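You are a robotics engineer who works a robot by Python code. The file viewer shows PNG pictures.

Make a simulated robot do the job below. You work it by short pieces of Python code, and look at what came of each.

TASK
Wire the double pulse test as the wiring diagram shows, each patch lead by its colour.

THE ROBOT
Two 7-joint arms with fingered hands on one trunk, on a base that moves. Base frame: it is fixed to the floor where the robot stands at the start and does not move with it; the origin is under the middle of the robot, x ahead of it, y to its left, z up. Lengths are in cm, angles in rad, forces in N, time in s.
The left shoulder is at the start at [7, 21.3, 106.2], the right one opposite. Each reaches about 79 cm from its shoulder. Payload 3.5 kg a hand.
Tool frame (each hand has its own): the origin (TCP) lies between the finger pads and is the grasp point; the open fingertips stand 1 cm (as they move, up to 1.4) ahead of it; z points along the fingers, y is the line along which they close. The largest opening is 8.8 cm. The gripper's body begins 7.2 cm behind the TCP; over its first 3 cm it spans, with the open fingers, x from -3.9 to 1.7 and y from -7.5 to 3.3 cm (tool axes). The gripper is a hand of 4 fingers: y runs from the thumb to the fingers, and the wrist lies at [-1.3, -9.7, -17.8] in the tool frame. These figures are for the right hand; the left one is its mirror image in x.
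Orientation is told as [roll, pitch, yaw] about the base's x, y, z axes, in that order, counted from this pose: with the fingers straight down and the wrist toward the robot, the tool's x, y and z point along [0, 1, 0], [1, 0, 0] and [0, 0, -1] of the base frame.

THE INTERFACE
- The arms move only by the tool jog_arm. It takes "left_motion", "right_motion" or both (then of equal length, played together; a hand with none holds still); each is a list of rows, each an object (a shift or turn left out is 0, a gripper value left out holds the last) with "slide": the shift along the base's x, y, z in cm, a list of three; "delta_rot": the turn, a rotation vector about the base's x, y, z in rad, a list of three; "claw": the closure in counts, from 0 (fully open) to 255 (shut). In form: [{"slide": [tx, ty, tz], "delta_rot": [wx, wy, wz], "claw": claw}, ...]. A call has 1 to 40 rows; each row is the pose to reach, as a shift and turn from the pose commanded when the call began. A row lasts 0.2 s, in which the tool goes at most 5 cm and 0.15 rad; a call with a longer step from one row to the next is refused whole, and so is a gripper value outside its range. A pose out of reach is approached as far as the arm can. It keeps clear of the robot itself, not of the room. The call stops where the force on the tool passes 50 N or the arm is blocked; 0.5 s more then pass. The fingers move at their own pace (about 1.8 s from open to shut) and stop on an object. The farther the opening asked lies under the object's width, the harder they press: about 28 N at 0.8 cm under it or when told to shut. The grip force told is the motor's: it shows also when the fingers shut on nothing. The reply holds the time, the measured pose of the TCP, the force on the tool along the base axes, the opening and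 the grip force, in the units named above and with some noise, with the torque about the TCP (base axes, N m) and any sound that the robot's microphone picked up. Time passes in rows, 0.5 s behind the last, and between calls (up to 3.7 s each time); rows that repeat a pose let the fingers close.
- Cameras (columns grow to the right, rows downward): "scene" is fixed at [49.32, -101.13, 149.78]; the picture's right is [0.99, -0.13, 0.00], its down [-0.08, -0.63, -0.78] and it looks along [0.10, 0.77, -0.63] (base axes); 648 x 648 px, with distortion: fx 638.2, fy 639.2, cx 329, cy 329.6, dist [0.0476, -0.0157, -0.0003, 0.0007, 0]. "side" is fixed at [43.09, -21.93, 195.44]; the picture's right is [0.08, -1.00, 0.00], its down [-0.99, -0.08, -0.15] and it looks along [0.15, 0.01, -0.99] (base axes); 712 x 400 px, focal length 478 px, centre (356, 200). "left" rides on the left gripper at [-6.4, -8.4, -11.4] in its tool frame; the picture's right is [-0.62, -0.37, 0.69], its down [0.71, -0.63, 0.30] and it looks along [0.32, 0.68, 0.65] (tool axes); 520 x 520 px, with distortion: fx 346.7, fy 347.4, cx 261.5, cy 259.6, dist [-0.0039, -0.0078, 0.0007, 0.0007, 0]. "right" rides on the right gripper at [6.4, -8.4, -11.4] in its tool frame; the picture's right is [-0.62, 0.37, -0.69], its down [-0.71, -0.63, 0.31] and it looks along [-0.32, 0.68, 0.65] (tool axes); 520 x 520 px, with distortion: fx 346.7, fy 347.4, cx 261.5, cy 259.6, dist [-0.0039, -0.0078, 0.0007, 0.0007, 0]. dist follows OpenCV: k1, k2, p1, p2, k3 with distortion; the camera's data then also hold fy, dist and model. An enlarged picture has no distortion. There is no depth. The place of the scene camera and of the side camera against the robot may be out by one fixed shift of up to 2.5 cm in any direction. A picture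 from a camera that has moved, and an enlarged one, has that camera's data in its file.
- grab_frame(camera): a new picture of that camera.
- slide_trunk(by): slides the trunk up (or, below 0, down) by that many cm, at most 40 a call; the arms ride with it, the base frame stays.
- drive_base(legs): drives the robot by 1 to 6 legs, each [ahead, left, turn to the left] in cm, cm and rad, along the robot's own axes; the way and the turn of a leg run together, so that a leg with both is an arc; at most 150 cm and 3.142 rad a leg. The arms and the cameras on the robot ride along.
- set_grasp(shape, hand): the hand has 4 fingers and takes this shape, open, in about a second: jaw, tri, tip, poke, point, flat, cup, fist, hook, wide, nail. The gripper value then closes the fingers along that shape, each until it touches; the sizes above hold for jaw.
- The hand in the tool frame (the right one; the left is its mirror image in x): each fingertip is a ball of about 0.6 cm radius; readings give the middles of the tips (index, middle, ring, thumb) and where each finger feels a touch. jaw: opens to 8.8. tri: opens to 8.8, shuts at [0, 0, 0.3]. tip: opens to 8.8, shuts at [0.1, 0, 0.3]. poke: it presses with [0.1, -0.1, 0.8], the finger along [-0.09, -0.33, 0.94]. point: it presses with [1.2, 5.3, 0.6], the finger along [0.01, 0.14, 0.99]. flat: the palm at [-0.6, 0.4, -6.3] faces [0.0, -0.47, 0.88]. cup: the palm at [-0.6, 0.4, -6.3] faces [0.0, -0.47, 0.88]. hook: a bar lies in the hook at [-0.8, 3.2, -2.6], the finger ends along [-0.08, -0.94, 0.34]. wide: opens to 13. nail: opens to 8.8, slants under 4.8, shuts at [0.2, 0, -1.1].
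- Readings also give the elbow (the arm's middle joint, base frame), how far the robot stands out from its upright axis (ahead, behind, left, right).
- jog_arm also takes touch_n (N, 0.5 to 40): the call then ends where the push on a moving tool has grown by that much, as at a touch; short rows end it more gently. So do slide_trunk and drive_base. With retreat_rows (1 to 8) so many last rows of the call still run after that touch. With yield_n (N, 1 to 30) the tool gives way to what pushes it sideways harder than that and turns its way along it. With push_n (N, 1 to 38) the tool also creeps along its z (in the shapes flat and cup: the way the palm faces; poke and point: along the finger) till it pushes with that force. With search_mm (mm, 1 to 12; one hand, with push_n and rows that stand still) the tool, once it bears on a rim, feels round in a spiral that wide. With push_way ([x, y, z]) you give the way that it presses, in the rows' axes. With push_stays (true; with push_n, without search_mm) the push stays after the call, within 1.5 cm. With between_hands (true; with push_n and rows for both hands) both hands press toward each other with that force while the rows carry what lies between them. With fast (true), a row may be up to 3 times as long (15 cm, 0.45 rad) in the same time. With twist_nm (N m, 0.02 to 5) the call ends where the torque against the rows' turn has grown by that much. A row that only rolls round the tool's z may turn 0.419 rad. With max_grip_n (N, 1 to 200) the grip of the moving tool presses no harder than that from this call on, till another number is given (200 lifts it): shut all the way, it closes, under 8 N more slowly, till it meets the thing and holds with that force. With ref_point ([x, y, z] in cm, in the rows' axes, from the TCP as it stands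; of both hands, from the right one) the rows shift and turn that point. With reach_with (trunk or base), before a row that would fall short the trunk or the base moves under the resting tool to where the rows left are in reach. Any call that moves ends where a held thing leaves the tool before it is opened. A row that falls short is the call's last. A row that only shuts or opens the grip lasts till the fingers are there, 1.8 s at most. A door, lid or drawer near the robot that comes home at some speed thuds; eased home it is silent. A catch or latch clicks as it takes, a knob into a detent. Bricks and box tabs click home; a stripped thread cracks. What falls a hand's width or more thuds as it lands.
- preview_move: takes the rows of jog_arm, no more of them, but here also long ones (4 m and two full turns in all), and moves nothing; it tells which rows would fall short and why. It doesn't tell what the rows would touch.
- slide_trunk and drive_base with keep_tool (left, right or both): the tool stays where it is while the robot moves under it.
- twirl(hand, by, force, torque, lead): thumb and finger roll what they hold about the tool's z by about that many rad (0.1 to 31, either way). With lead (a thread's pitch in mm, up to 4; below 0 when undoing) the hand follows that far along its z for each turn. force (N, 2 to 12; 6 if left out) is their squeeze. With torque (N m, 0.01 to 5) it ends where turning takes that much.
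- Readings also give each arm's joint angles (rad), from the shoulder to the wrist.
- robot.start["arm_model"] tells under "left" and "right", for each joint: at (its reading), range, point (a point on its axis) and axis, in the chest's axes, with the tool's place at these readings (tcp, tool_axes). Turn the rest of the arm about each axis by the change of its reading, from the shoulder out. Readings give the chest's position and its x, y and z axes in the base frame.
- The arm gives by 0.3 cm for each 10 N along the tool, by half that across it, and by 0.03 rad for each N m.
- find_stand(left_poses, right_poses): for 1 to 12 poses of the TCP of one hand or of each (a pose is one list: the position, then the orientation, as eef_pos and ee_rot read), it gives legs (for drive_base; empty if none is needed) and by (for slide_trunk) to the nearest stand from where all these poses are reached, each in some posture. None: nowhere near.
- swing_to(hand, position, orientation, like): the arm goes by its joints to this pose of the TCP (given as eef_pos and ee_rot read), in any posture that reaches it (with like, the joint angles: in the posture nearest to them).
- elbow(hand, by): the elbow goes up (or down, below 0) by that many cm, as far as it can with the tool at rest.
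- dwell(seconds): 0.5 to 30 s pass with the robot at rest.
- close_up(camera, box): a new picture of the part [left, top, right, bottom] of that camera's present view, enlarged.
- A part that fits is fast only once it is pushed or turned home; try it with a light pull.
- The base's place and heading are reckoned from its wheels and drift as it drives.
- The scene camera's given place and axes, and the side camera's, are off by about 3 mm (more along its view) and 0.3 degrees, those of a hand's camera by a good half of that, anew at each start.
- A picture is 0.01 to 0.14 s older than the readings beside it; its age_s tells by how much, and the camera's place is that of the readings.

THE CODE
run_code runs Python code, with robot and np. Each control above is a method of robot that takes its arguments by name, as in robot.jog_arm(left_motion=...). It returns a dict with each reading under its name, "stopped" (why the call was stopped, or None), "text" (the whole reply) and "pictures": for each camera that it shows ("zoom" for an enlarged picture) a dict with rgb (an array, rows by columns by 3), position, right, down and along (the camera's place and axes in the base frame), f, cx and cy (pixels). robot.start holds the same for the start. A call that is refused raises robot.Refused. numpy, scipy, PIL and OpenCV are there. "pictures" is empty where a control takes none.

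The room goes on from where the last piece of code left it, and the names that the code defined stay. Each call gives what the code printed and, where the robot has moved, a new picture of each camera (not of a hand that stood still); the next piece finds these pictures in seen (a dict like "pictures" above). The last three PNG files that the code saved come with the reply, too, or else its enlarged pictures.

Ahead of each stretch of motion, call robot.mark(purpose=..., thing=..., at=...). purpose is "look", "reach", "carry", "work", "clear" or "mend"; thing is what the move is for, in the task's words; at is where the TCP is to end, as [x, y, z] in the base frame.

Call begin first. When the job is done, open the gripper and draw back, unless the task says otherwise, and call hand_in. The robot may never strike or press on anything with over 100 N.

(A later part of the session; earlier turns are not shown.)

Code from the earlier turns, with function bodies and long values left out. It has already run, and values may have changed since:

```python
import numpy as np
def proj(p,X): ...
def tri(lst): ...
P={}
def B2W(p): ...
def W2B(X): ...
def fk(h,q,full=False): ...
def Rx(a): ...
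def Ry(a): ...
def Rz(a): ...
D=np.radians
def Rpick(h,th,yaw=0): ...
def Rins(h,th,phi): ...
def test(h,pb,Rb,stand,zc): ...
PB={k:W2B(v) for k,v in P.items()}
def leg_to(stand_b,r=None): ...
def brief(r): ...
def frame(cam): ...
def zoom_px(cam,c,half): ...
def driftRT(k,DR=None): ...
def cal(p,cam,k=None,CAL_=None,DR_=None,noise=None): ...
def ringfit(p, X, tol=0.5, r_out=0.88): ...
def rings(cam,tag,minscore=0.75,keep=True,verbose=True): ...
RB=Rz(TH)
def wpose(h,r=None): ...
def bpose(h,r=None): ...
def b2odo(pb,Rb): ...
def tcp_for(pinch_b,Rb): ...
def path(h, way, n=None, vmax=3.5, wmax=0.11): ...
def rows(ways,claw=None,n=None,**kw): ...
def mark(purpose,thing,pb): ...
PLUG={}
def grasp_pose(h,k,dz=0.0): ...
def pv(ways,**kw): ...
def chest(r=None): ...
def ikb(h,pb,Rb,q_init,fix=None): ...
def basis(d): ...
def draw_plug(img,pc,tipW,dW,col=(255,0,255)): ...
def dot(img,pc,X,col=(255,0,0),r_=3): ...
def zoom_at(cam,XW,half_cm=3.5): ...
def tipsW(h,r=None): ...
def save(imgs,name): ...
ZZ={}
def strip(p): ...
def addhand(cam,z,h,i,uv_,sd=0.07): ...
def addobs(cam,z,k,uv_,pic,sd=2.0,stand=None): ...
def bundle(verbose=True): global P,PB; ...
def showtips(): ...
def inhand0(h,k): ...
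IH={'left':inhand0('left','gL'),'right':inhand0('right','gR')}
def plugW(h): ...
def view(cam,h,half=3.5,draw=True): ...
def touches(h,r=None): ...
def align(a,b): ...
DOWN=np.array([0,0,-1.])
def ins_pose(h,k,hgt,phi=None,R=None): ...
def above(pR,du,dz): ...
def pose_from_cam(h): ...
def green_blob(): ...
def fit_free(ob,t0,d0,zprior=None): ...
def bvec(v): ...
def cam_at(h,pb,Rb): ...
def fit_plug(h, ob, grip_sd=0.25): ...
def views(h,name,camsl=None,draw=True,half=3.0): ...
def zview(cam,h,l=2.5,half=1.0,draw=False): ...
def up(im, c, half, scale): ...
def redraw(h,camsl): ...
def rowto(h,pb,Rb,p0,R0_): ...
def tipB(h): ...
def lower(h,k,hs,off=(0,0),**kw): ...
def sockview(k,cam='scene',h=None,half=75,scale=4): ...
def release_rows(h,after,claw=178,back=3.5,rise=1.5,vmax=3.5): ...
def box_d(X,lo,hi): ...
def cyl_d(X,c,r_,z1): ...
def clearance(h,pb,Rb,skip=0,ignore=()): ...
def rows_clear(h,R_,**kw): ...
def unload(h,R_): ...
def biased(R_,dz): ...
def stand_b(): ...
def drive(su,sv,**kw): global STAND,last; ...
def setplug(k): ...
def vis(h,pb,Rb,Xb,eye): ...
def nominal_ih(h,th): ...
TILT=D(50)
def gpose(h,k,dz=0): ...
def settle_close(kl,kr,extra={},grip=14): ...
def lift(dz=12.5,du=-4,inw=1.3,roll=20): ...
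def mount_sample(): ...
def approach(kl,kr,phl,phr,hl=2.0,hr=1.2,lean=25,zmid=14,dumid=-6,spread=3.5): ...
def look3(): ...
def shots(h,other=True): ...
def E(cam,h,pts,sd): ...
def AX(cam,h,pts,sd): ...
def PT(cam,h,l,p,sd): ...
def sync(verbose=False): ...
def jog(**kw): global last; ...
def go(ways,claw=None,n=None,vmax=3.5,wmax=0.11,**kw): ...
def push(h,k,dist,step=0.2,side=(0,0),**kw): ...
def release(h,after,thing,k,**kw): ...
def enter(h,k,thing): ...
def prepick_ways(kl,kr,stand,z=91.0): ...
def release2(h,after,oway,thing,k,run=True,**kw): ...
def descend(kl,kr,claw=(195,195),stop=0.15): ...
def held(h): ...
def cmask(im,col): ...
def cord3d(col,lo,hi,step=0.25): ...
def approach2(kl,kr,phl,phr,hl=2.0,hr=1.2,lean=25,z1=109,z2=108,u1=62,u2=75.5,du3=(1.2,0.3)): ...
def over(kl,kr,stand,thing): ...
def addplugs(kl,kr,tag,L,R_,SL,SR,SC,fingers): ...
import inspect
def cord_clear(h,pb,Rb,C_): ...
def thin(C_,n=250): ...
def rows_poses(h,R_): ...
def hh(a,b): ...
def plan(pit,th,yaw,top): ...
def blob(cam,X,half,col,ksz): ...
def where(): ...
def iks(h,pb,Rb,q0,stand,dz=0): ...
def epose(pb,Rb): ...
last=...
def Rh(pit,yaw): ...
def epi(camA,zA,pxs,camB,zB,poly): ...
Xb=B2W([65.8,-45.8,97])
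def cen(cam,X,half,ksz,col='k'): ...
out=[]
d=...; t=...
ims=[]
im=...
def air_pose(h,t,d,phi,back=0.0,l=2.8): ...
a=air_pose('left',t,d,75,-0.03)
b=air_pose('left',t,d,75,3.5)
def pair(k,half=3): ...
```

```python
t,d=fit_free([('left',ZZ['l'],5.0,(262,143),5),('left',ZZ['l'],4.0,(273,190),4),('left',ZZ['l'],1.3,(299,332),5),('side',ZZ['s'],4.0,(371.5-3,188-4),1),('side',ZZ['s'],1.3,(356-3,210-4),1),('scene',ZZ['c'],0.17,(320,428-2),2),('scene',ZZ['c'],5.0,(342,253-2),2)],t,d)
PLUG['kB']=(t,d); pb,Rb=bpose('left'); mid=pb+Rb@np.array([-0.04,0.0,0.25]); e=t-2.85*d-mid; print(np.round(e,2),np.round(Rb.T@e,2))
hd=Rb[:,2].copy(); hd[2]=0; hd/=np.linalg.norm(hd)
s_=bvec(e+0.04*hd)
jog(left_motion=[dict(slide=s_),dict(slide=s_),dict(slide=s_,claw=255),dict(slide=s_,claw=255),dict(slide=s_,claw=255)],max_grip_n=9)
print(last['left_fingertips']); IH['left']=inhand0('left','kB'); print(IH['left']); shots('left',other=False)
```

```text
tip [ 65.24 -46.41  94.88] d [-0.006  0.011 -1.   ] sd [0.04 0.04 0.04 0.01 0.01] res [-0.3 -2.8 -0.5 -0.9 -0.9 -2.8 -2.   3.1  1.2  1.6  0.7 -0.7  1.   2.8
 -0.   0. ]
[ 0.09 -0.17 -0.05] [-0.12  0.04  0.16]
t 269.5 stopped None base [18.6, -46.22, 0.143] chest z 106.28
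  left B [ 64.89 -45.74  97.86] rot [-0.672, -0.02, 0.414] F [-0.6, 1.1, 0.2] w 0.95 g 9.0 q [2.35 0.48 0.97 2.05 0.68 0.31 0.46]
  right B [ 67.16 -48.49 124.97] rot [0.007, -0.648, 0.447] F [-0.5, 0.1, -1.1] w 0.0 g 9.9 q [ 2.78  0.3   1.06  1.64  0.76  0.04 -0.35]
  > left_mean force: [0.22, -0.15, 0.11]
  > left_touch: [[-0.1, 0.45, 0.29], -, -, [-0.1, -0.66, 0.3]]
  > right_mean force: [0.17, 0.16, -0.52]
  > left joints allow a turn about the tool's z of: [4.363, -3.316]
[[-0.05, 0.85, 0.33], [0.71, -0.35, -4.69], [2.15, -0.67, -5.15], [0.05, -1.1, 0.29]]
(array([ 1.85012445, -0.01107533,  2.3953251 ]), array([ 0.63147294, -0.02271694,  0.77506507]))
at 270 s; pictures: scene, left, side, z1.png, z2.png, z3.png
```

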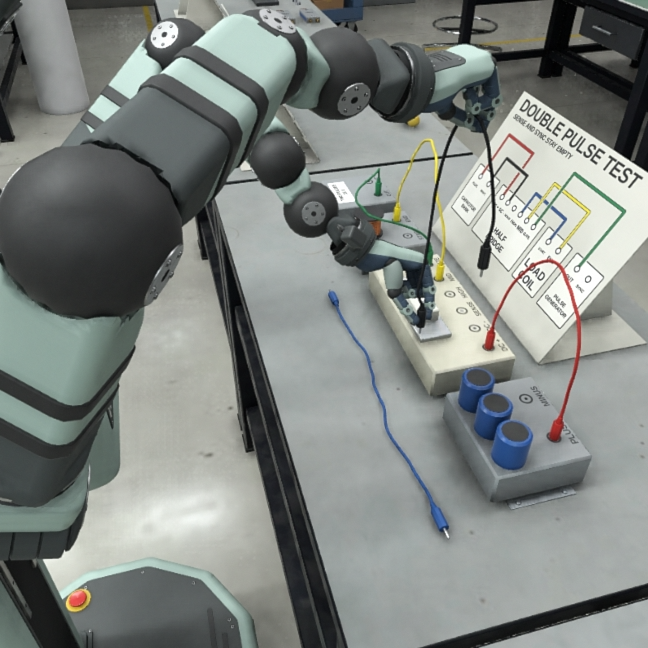

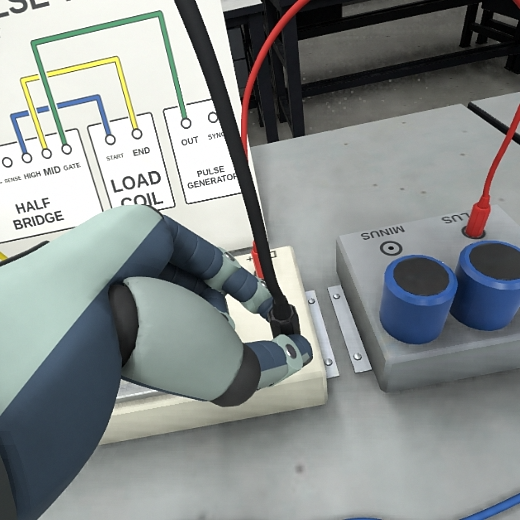

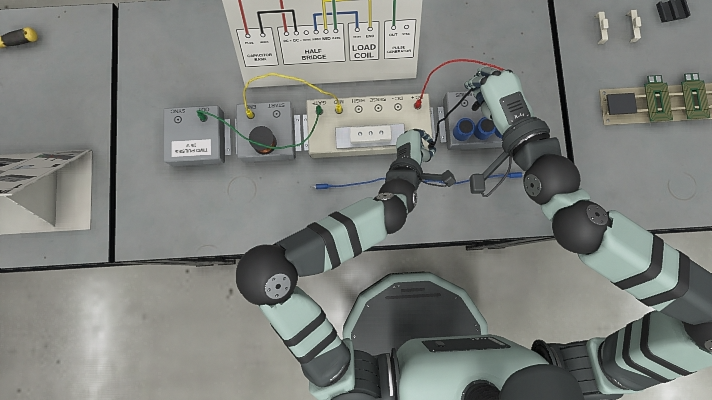

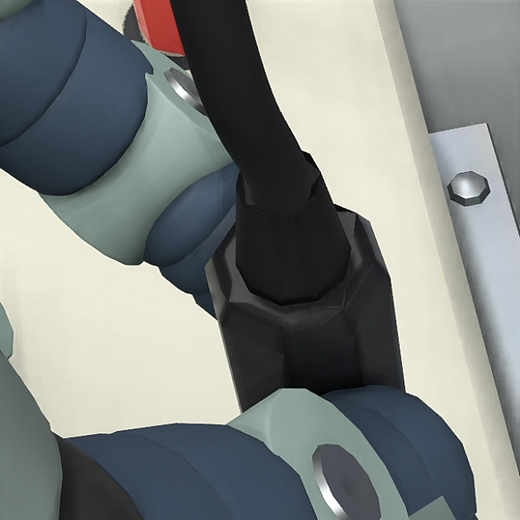

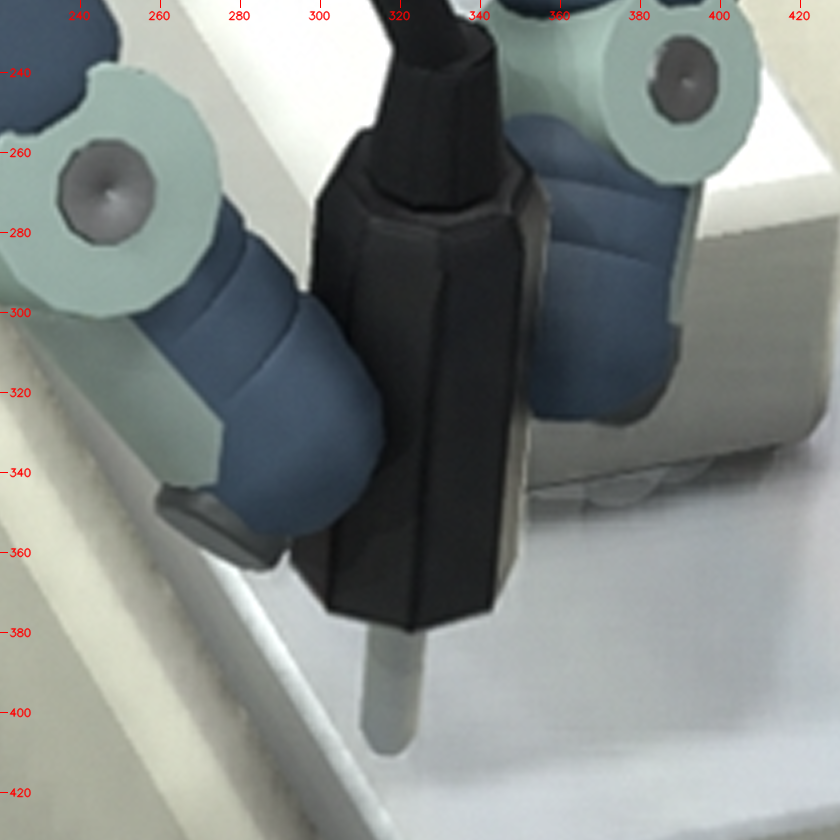

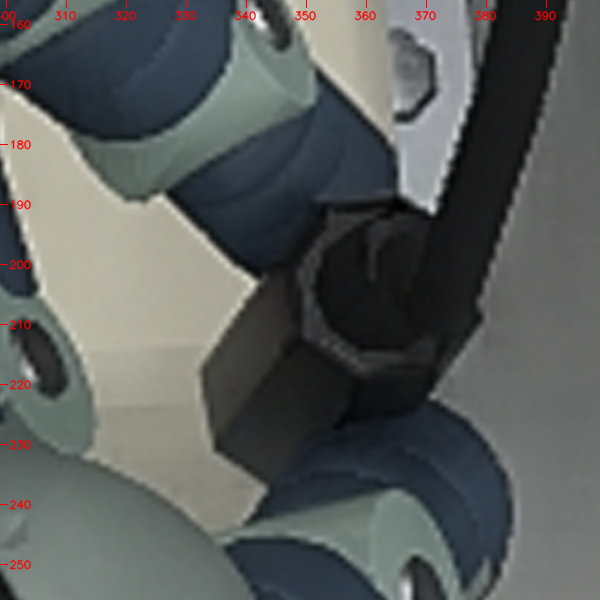

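```python
fit_plug('left',PT('left','left',5.0,(278,180),10)+E('left','left',[(228,350),(396,340)],10)+PT('scene','left',0.17,(317,404.5),1.2)+AX('scene','left',[(319,380)],1)+E('scene','left',[(298.5,285),(356.5,290)],1.2)+PT('side','left',4.0,(363-3,206-4),1.2))
p,R=ins_pose('left','DCm',1.2,75)
ways={'left':[(np.array([71,-43.3,97.8]),R),(p+[-0.4,0,2.2],R),(p,R)],'right':[(np.array([67.8,-48.3,120.5]),Rh(-0.58,0.3)),(np.array([67.5,-47.5,115.5]),Rh(-0.5,0.3)),(np.array([67.3,-47.2,112.7]),Rh(-0.45,0.3))]}
m=rows(ways,dict(left=255,right=255),vmax=2.2); txt=[l for l in robot.preview_move(**m)['text'].split('\n') if 'fingertips' not in l]; print(len(m['right_motion']),txt,min(rows_clear('left',m['left_motion'])))
PL,PR=rows_poses('left',m['left_motion']),rows_poses('right',m['right_motion'])
print([hh(a,b) for a,b in zip(PL,PR)]); print([round(float(np.linalg.norm(a[0]+[0,0,2]-b[0])),1) for a,b in zip(PL,PR)])
if not any('short' in l for l in txt) and min(hh(a,b) for a,b in zip(PL,PR))>2:
    mark('carry','black patch lead',p); jog(**m,max_grip_n=9.5); print(last['left_fingertips']); shots('left',other=False)
```

```text
left tip [ 1.73 -0.08  2.48] d [0.631 0.016 0.776] l 2.77 sd [0.1  0.06 0.03 0.02 0.01] res [-0.4 -0.9 -1.1  0.6 -0.2  0.1 -0.2  0.7  0.   0.5  1.4 -0.1 -0.   0.1
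 -0.  -0.1 -0.1]
   tipB [ 65.21 -46.57  94.89] dB [ 0.032  0.02  -0.999]
11 ['every row is in reach'] (3.26, 'DCp', 1)
[13.8, 12.7, 11.0, 9.2, 7.5, 6.3, 5.7, 5.6, 5.5, 5.6, 5.7]
[25.2, 24.3, 23.1, 21.8, 20.8, 20.2, 20.3, 20.5, 20.5, 20.9, 21.0]
t 272.1 stopped None base [18.6, -46.22, 0.143] chest z 106.27
  left B [ 76.76 -40.13  93.09] rot [-0.684, 0.014, 0.41] F [-0.7, 0.2, 0.1] w 0.67 g 10.0 q [2.1  0.49 0.87 1.56 0.42 0.1  0.09]
  right B [ 67.14 -46.47 112.62] rot [0.002, -0.457, 0.451] F [0.5, 0.0, 0.0] w 0.0 g 9.7 q [ 2.65  0.23  1.02  1.78  0.75  0.1  -0.22]
  > left_touch: [[-0.22, 0.47, 0.3], -, -, [-0.1, -0.75, 0.33]]
  > left joints allow a turn about the tool's z of: [1.92, -1.047]
  > right joints allow a turn about the tool's z of: [1.047, -2.443]
[[-0.31, 0.77, 0.42], [0.67, -0.17, -4.9], [2.06, -0.41, -5.5], [0.05, -1.1, 0.29]]
at 273 s; pictures: scene, right, left, side, z1.png, z2.png, z3.png
```

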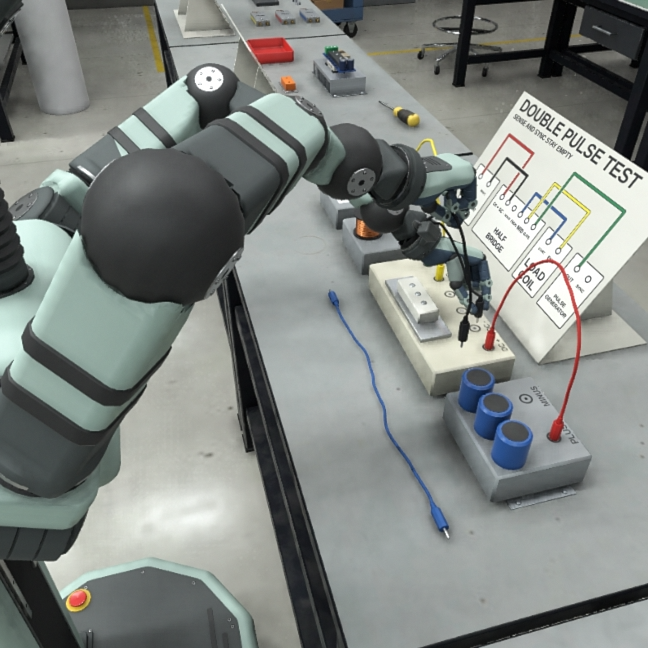

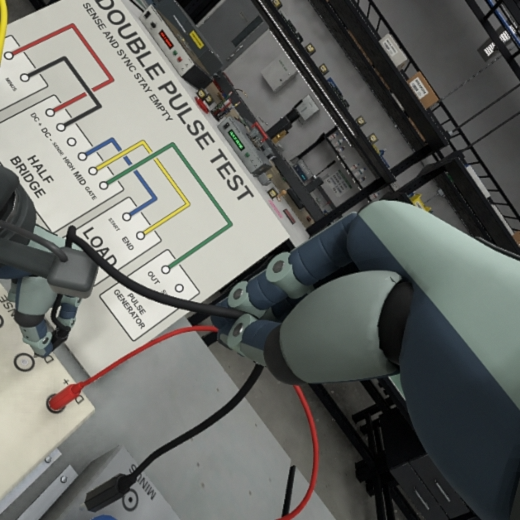

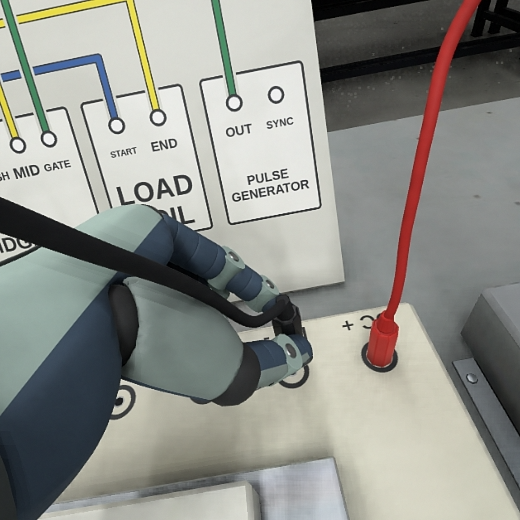

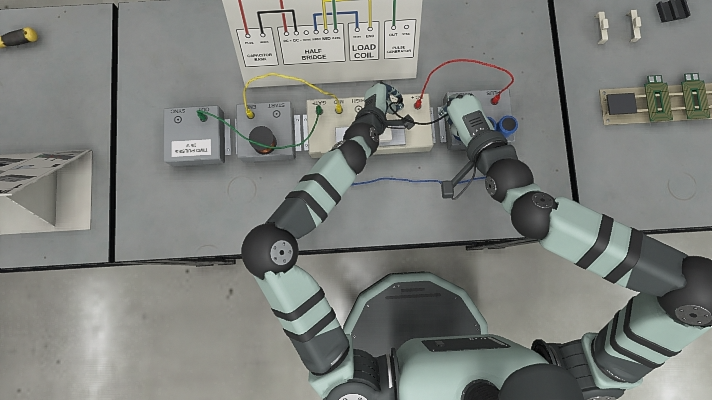

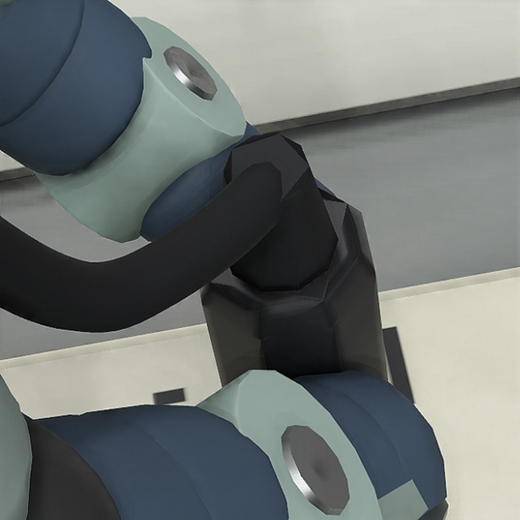

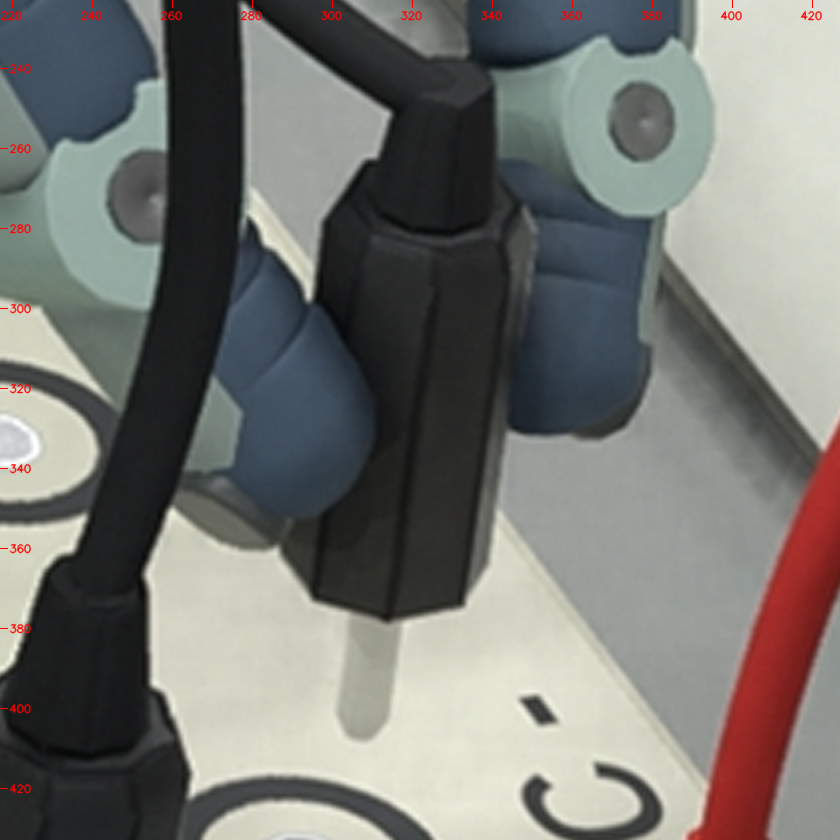

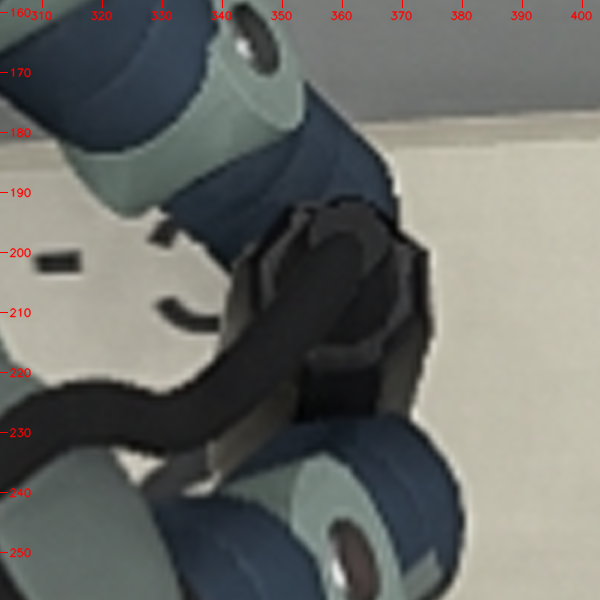

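```python
fit_plug('left',PT('left','left',5.0,(266,170),10)+E('left','left',[(211,340),(381,330)],10)+PT('scene','left',0.17,(308,401.5),1.2)+AX('scene','left',[(311,380)],1)+PT('scene','left',5.0,(328,243.5),1.5)+E('scene','left',[(296,290),(349.5,295)],1.2)+PT('side','left',5.0,(361-3,198.5-4),1.2))
print(np.round(tipB('left')[0]-PB['DCm'],2))
im=zview('right','left',1.0,1.5,draw=True); save([im,zview('right','left',1.0,1.5)],'z1.png'); save([sockview('DCm','scene','left')],'z2.png'); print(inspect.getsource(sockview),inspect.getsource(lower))
```

```text
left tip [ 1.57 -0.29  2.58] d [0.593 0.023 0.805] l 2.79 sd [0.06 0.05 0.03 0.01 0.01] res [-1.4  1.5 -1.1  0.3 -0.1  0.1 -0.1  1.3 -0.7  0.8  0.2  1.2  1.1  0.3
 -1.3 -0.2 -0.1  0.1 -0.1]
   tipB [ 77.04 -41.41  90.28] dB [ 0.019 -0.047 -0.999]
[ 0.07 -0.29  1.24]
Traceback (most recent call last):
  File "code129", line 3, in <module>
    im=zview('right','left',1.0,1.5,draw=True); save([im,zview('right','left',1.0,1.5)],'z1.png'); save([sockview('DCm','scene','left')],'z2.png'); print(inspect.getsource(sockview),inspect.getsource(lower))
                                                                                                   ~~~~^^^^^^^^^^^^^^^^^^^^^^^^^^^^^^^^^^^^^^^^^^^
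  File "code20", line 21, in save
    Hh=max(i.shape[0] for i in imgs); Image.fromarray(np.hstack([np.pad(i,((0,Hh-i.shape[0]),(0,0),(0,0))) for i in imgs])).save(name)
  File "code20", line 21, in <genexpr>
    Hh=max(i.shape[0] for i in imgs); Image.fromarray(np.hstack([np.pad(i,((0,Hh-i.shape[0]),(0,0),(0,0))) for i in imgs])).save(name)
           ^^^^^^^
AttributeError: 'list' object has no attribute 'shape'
at 273 s; pictures: z1.png
```

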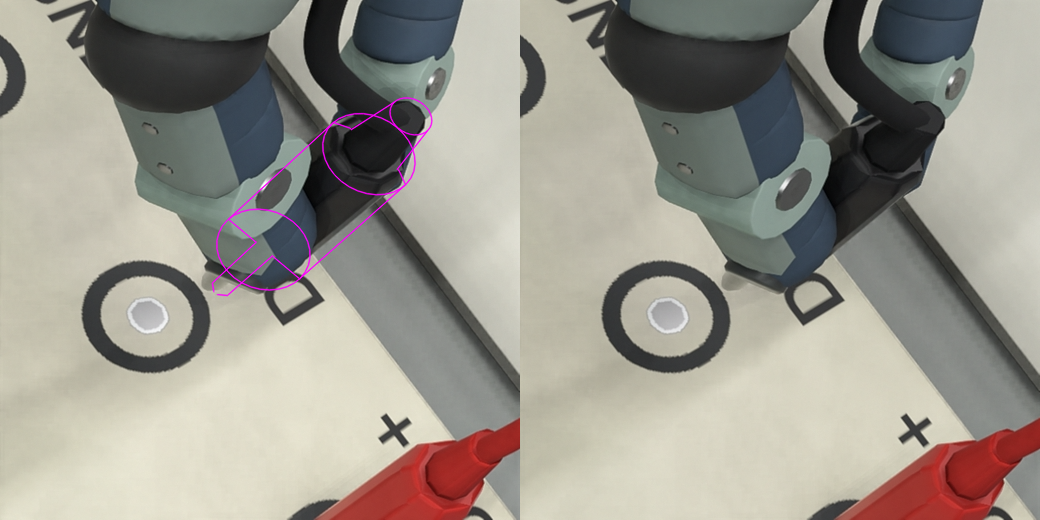

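```python
zr=ZZ['right','left']; off=np.array([148,316])-proj(cal(zr,'right'),P['DCm']); print('socket offset px',np.round(off,1))
fit_plug('left',PT('left','left',5.0,(266,170),10)+E('left','left',[(211,340),(381,330)],10)+PT('scene','left',0.17,(308,401.5),1.2)+AX('scene','left',[(311,380)],1)+PT('scene','left',5.0,(328,243.5),1.5)+E('scene','left',[(296,290),(349.5,295)],1.2)+PT('side','left',5.0,(361-3,198.5-4),1.2)+PT('right','left',0.17,np.array([214,279])-off,3)+PT('right','left',5.0,np.array([406,120])-off,4))
enter('left','DCm','black patch lead'); print(last['left_fingertips'])
sv=sockview('DCm','scene','left'); save(sv if isinstance(sv,list) else [sv],'z2.png'); save([zview('right','left',1.0,1.5)],'z1.png')
```

```text
socket offset px [-1.7 -2.3]
left tip [ 2.63 -0.62  3.88] d [ 0.606 -0.067  0.793] l 4.49 sd [0.04 0.04 0.02 0.01 0.01] res [  1.5  14.1  -1.1   0.5   8.  -23.4  -4.9  17.6 -19.3  10.3  -8.9  -1.1
  12.2 -25.2  24.5 -15.6  13.1   0.2  -1.   -0.3   6.8   0.1   0.3]
   tipB [ 76.7  -41.5   88.61] dB [-0.071 -0.053 -0.996]
clear at the end (3.03, 'module', 6)
t 274.6 stopped None base [18.6, -46.22, 0.143] chest z 106.27
  left B [ 76.61 -39.87  93.27] rot [-0.653, -0.063, 0.411] F [0.3, -0.5, 0.3] w 0.67 g 9.4 q [2.12 0.49 0.85 1.61 0.41 0.19 0.06]
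  right B [ 67.14 -46.46 112.62] rot [0.002, -0.457, 0.451] F [-0.5, 0.6, -0.2] w 0.0 g 9.8 q [ 2.65  0.23  1.02  1.78  0.75  0.1  -0.22]
  > left_touch: [[-0.37, 0.47, 0.35], -, -, [-0.08, -0.67, 0.31]]
  > left joints allow a turn about the tool's z of: [2.094, -1.047]
tip - socket [-0.21  0.01 -0.5 ] d [-0.004 -0.002 -1.   ] [-0.31, 0.77, 0.42] [0.05, -1.1, 0.29]
[[-0.31, 0.77, 0.42], [0.67, -0.17, -4.9], [2.06, -0.41, -5.5], [0.05, -1.1, 0.29]]
at 277 s; pictures: scene, left, side, z2.png, z1.png
```

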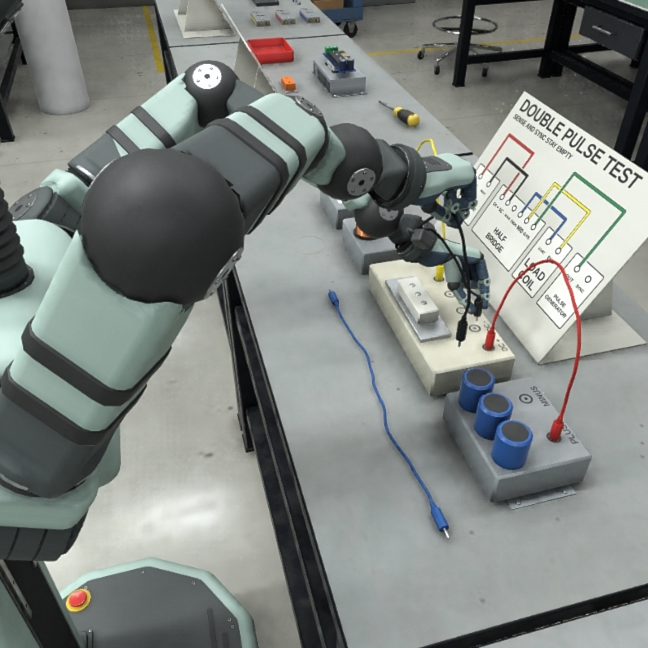

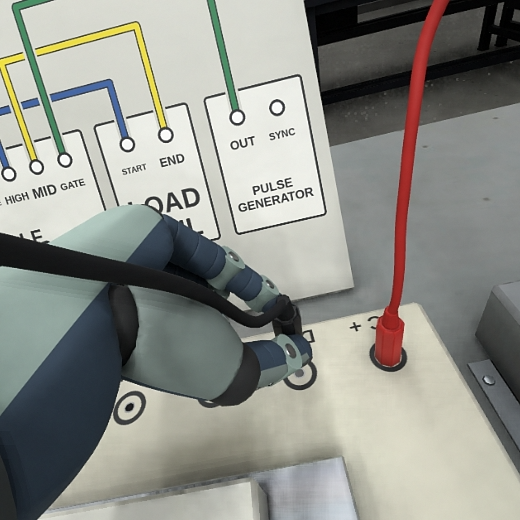

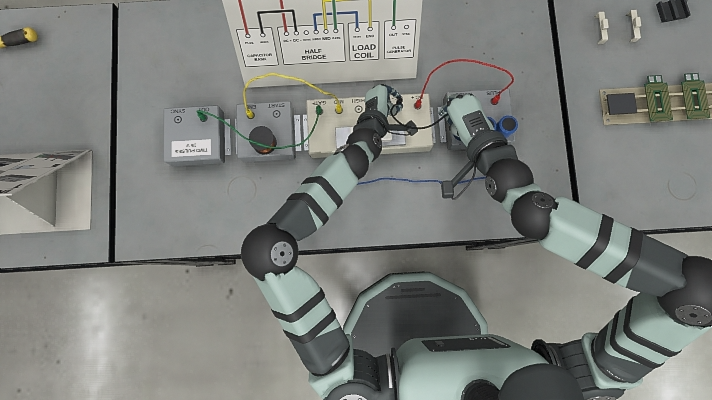

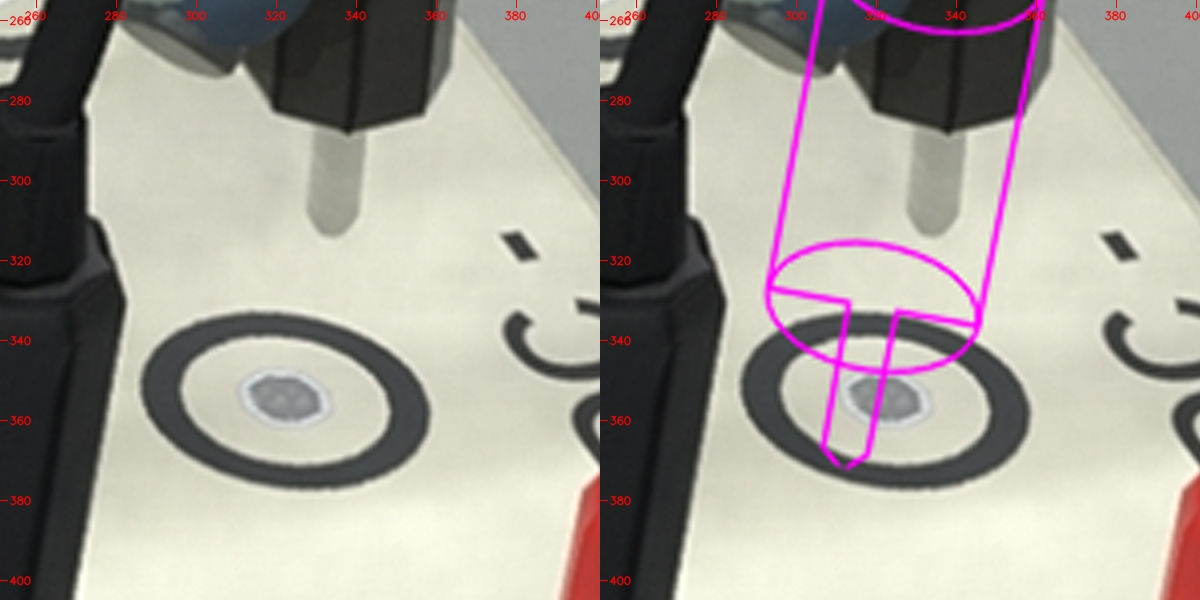

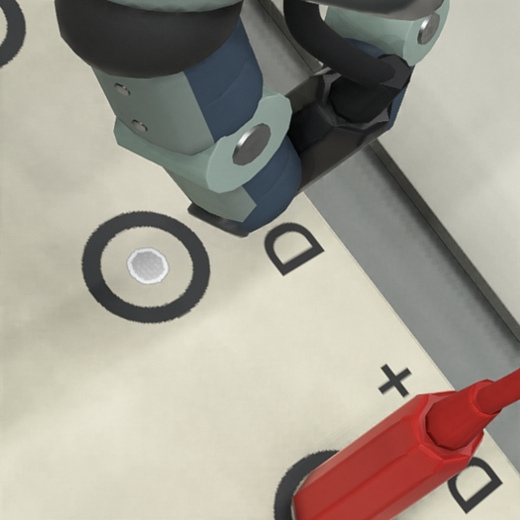

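```python
IH['left']=(np.array([1.57,-0.29,2.58]),np.array([0.593,0.023,0.805])/np.linalg.norm([0.593,0.023,0.805]))
shots('left'); zr=ZZ['right','left']; print(np.round(tipB('left')[0]-PB['DCm'],2))
t_,d_=plugW('left')
for cam in ('left','right','scene','side'): print(cam,np.round(proj(cal(ZZ[cam,'left'],cam),np.array([t_-0.17*d_,t_-5*d_,P['DCm']])),1).tolist())
```

```text
[0.02 0.01 1.19]
left [[316.2, 493.3], [233.5, 160.5], [338.6, 576.4]]
right [[196.8, 312.3], [377.4, 164.2], [143.1, 356.2]]
scene [[318.0, 396.6], [331.9, 245.8], [310.1, 438.7]]
side [[345.9, 225.6], [358.5, 191.6], [343.3, 237.8]]
at 284 s; pictures: z1.png, z2.png, z3.png
```

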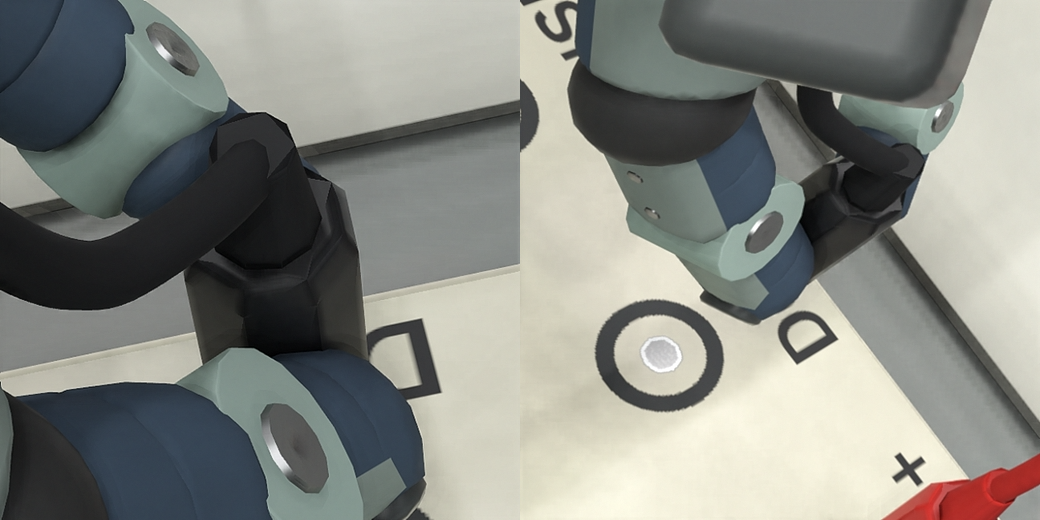

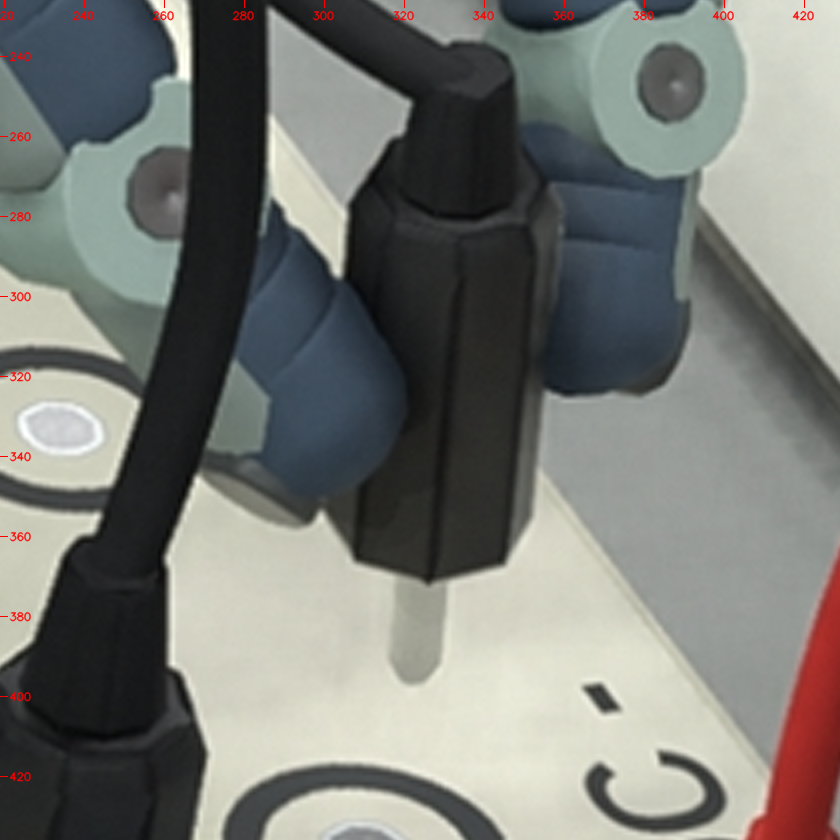

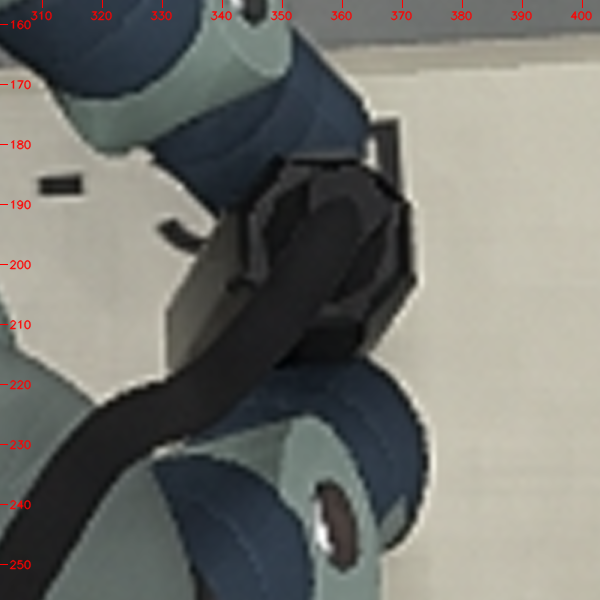

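```python
fit_plug('left',PT('left','left',5.0,(252,148),10)+E('left','left',[(194,320),(362,310)],10)+PT('scene','left',0.17,(322.7,390.5),1.2)+AX('scene','left',[(324,372)],1)+PT('scene','left',5.0,(335.5,243),1.5)+E('scene','left',[(306.5,285),(359,290)],1.2)+PT('side','left',5.0,(357,186.5),1.5)+PT('right','left',5.0,(385,163),3))
t_,d_=IH['left']
if abs((t_-np.array([-0.13,-0.16,0.35]))@d_-2.8)<0.3:
    enter('left','DCm','black patch lead'); print(last['left_fingertips'])
    sv=sockview('DCm','scene','left'); save(sv,'z2.png'); save([zview('right','left',1.0,1.5)],'z1.png')
```

```text
left tip [ 1.57 -0.11  2.49] d [0.611 0.044 0.791] l 2.73 sd [0.06 0.04 0.03 0.01 0.01] res [-1.7 -0.6 -1.2  0.6 -0.1  0.4 -0.4  0.5  0.5 -0.1  0.4  1.6  1.4  0.6
 -0.5  0.2 -0.4 -0.2 -0.3 -0.1 -0. ]
   tipB [ 77.16 -41.    90.31] dB [ 0.102  0.031 -0.994]
clear at the end (1.43, 'bridge', 12)
t 286.0 stopped None base [18.6, -46.22, 0.143] chest z 106.28
  left B [ 76.79 -39.95  91.54] rot [-0.657, 0.034, 0.416] F [-0.8, 0.3, 2.4] w 0.67 g 9.3 q [2.08 0.47 0.85 1.54 0.42 0.09 0.09]
  right B [ 67.1  -46.48 112.64] rot [0.002, -0.457, 0.451] F [0.1, 0.2, 0.5] w 0.0 g 9.8 q [ 2.65  0.23  1.02  1.78  0.75  0.1  -0.22]
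  > left_touch: [[-0.36, 0.5, 0.34], -, -, [-0.15, -0.81, 0.35]]
  > left joints allow a turn about the tool's z of: [1.92, -1.047]
tip - socket [ 0.05  0.05 -0.42] d [ 0.009  0.002 -1.   ] [-0.31, 0.77, 0.42] [0.05, -1.1, 0.29]
[[-0.31, 0.77, 0.42], [0.67, -0.17, -4.9], [2.06, -0.41, -5.5], [0.05, -1.1, 0.29]]
at 286 s; pictures: scene, left, side, z2.png, z1.png
```

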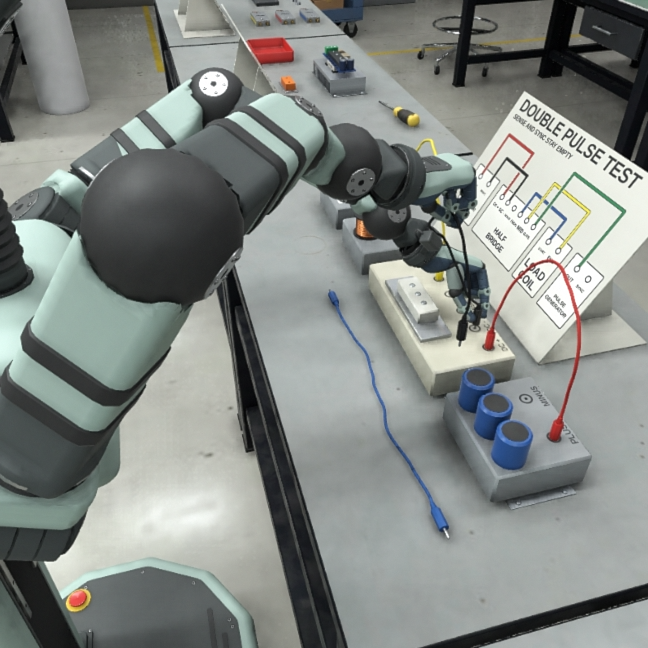

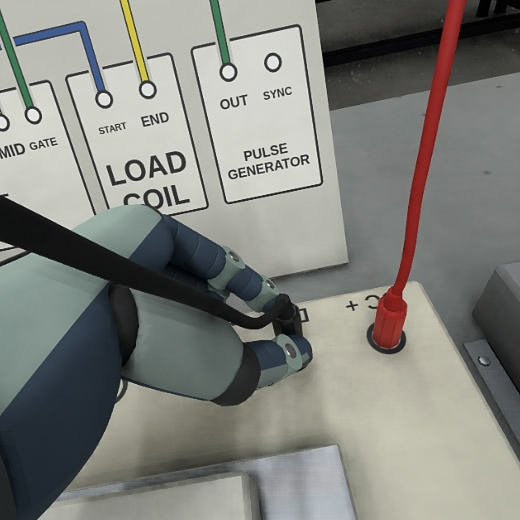

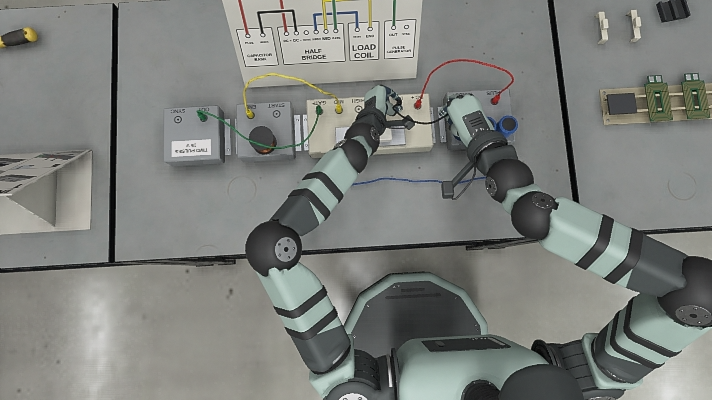

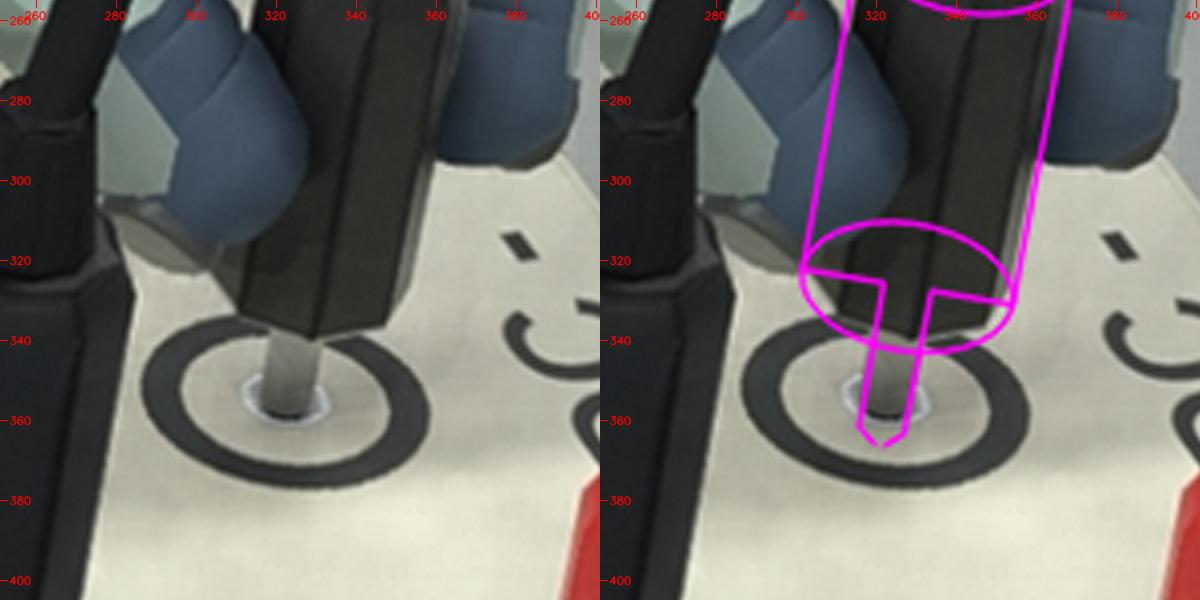

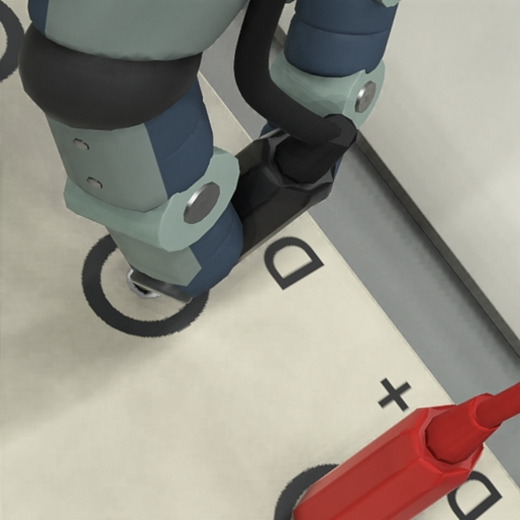

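```python
push('left','DCm',1.9,step=0.21,touch_n=14,max_grip_n=17); print('snap' in last['text'])
save(sockview('DCm','scene','left'),'z2.png')
```

```text
t 288.4 stopped None base [18.6, -46.22, 0.143] chest z 106.44
  left B [ 76.84 -40.    90.39] rot [-0.666, 0.028, 0.417] F [-0.3, 1.8, 12.3] w 0.56 g 17.6 q [2.04 0.47 0.84 1.53 0.39 0.11 0.08]
  right B [ 66.93 -46.42 112.66] rot [0.002, -0.457, 0.451] F [0.0, -0.1, 0.2] w 0.0 g 9.4 q [ 2.64  0.23  1.02  1.77  0.75  0.1  -0.23]
  > left_touch: [[-0.04, 0.45, 0.3], -, -, [-0.13, -0.76, 0.34]]
  > left joints allow a turn about the tool's z of: [1.92, -1.047]
  > heard: snap
tip - socket [ 0.16 -0.11 -1.5 ] d [ 0.022 -0.005 -1.   ] [-0.16, 0.71, 0.29] [-0.19, -1.22, 0.31] sag 0.82
True
at 288 s; pictures: scene, left, side, z2.png
```

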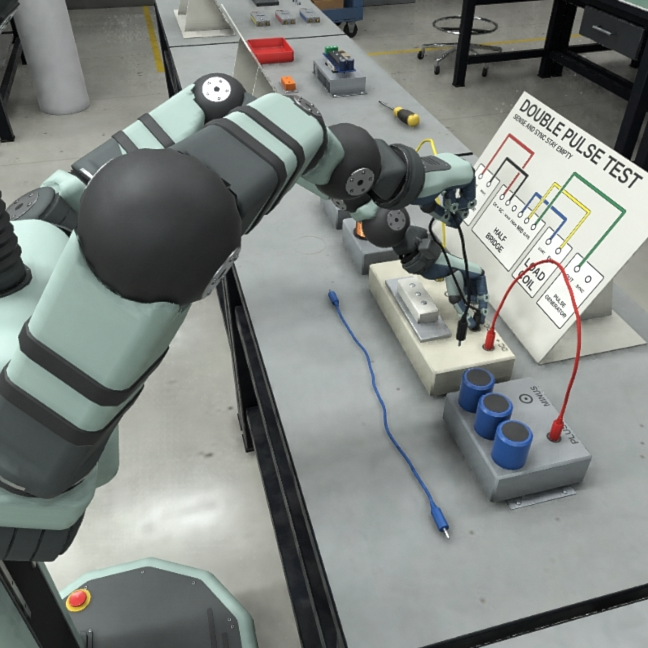

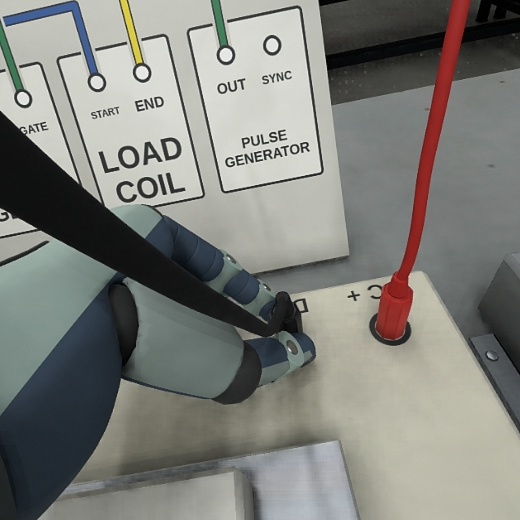

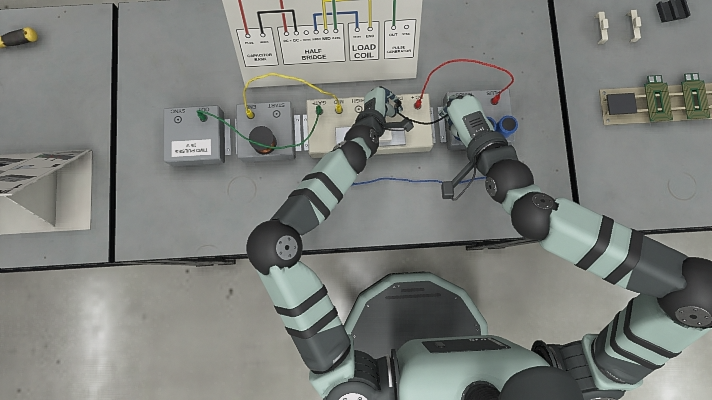

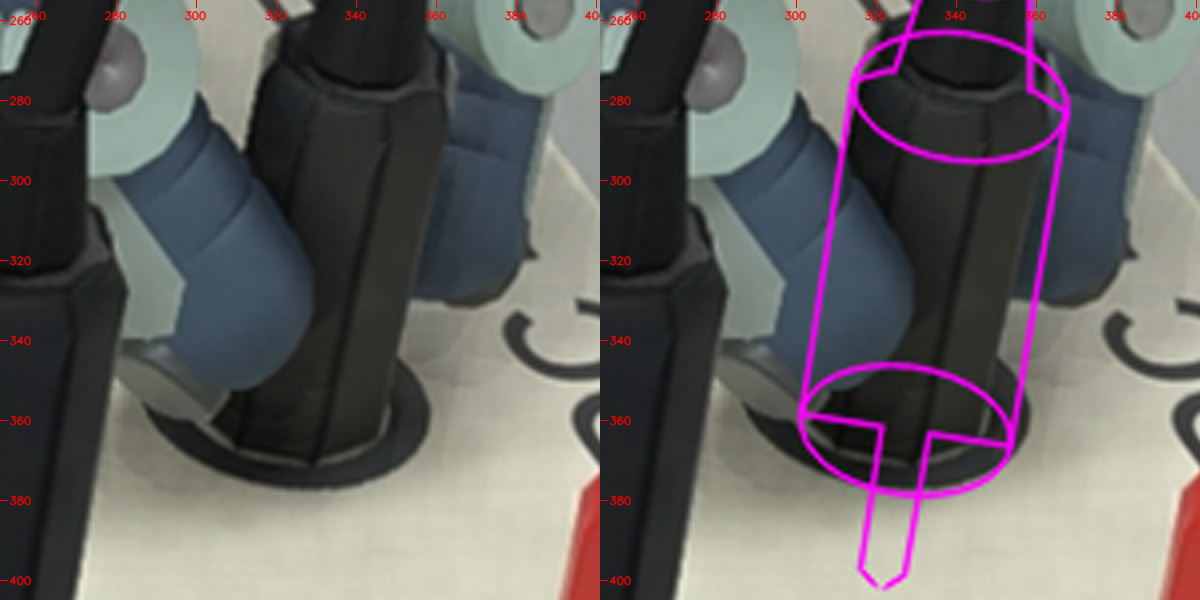

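```python
Rg=Rins('left',TILT,D(66))
after=[(np.array([70.5,-37.5,97.3]),Rins('left',TILT,D(73))),(np.array([64.5,-41.5,97.3]),Rins('left',TILT,D(69))),(np.array([62.5,-46.5,96.5]),Rg)]
oway=[(np.array([64.2,-49.5,112.5]),Rh(-0.5,0.25))]
R_=release_rows('left',after); n=len(R_); O_=path('right',oway,n)
print(n,[hh(a,b) for a,b in zip(rows_poses('left',R_),rows_poses('right',O_))])
pbR=oway[0]; print(hh((np.array([65.2,-53.3,96.5]),Rg),pbR))
if min(hh(a,b) for a,b in zip(rows_poses('left',R_),rows_poses('right',O_)))>1.5:
    print(release2('left',after,oway,'black patch lead','DCm')); print(last['left_fingertips'],last['right_fingertips'])
```

```text
13 [7.5, 7.6, 8.0, 9.2, 9.5, 8.9, 9.0, 9.0, 7.9, 6.0, 5.3, 5.4, 5.5]
3.8
13 ['every row is in reach'] (0.9, 'bridge', 0) (18.78, 'caps', 1)
t 291.5 stopped None base [18.6, -46.22, 0.143] chest z 106.34
  left B [ 62.04 -45.8   96.4 ] rot [-0.687, 0.009, 0.572] F [0.5, -0.2, -0.2] w 2.63 g 0.1 q [2.39 0.37 0.99 2.18 0.85 0.41 0.84]
  right B [ 64.   -48.73 112.51] rot [-0.001, -0.492, 0.395] F [-0.1, 0.4, 0.6] w 0.0 g 9.2 q [ 2.72  0.28  1.04  1.95  0.84  0.18 -0.1 ]
  > left joints allow a turn about the tool's z of: [4.363, -0.175]
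  > right joints allow a turn about the tool's z of: [1.222, -3.316]
True
[[-0.05, 1.84, 0.3], [0.71, -0.34, -3.83], [2.1, -0.58, -4.72], [-0.01, -1.98, 0.34]] [[0.72, 0.04, 0.24], [-0.9, -0.23, 0.18], [-2.14, -0.5, -5.52], [-0.04, -0.19, 0.24]]
at 292 s; pictures: scene, right, left, side
```

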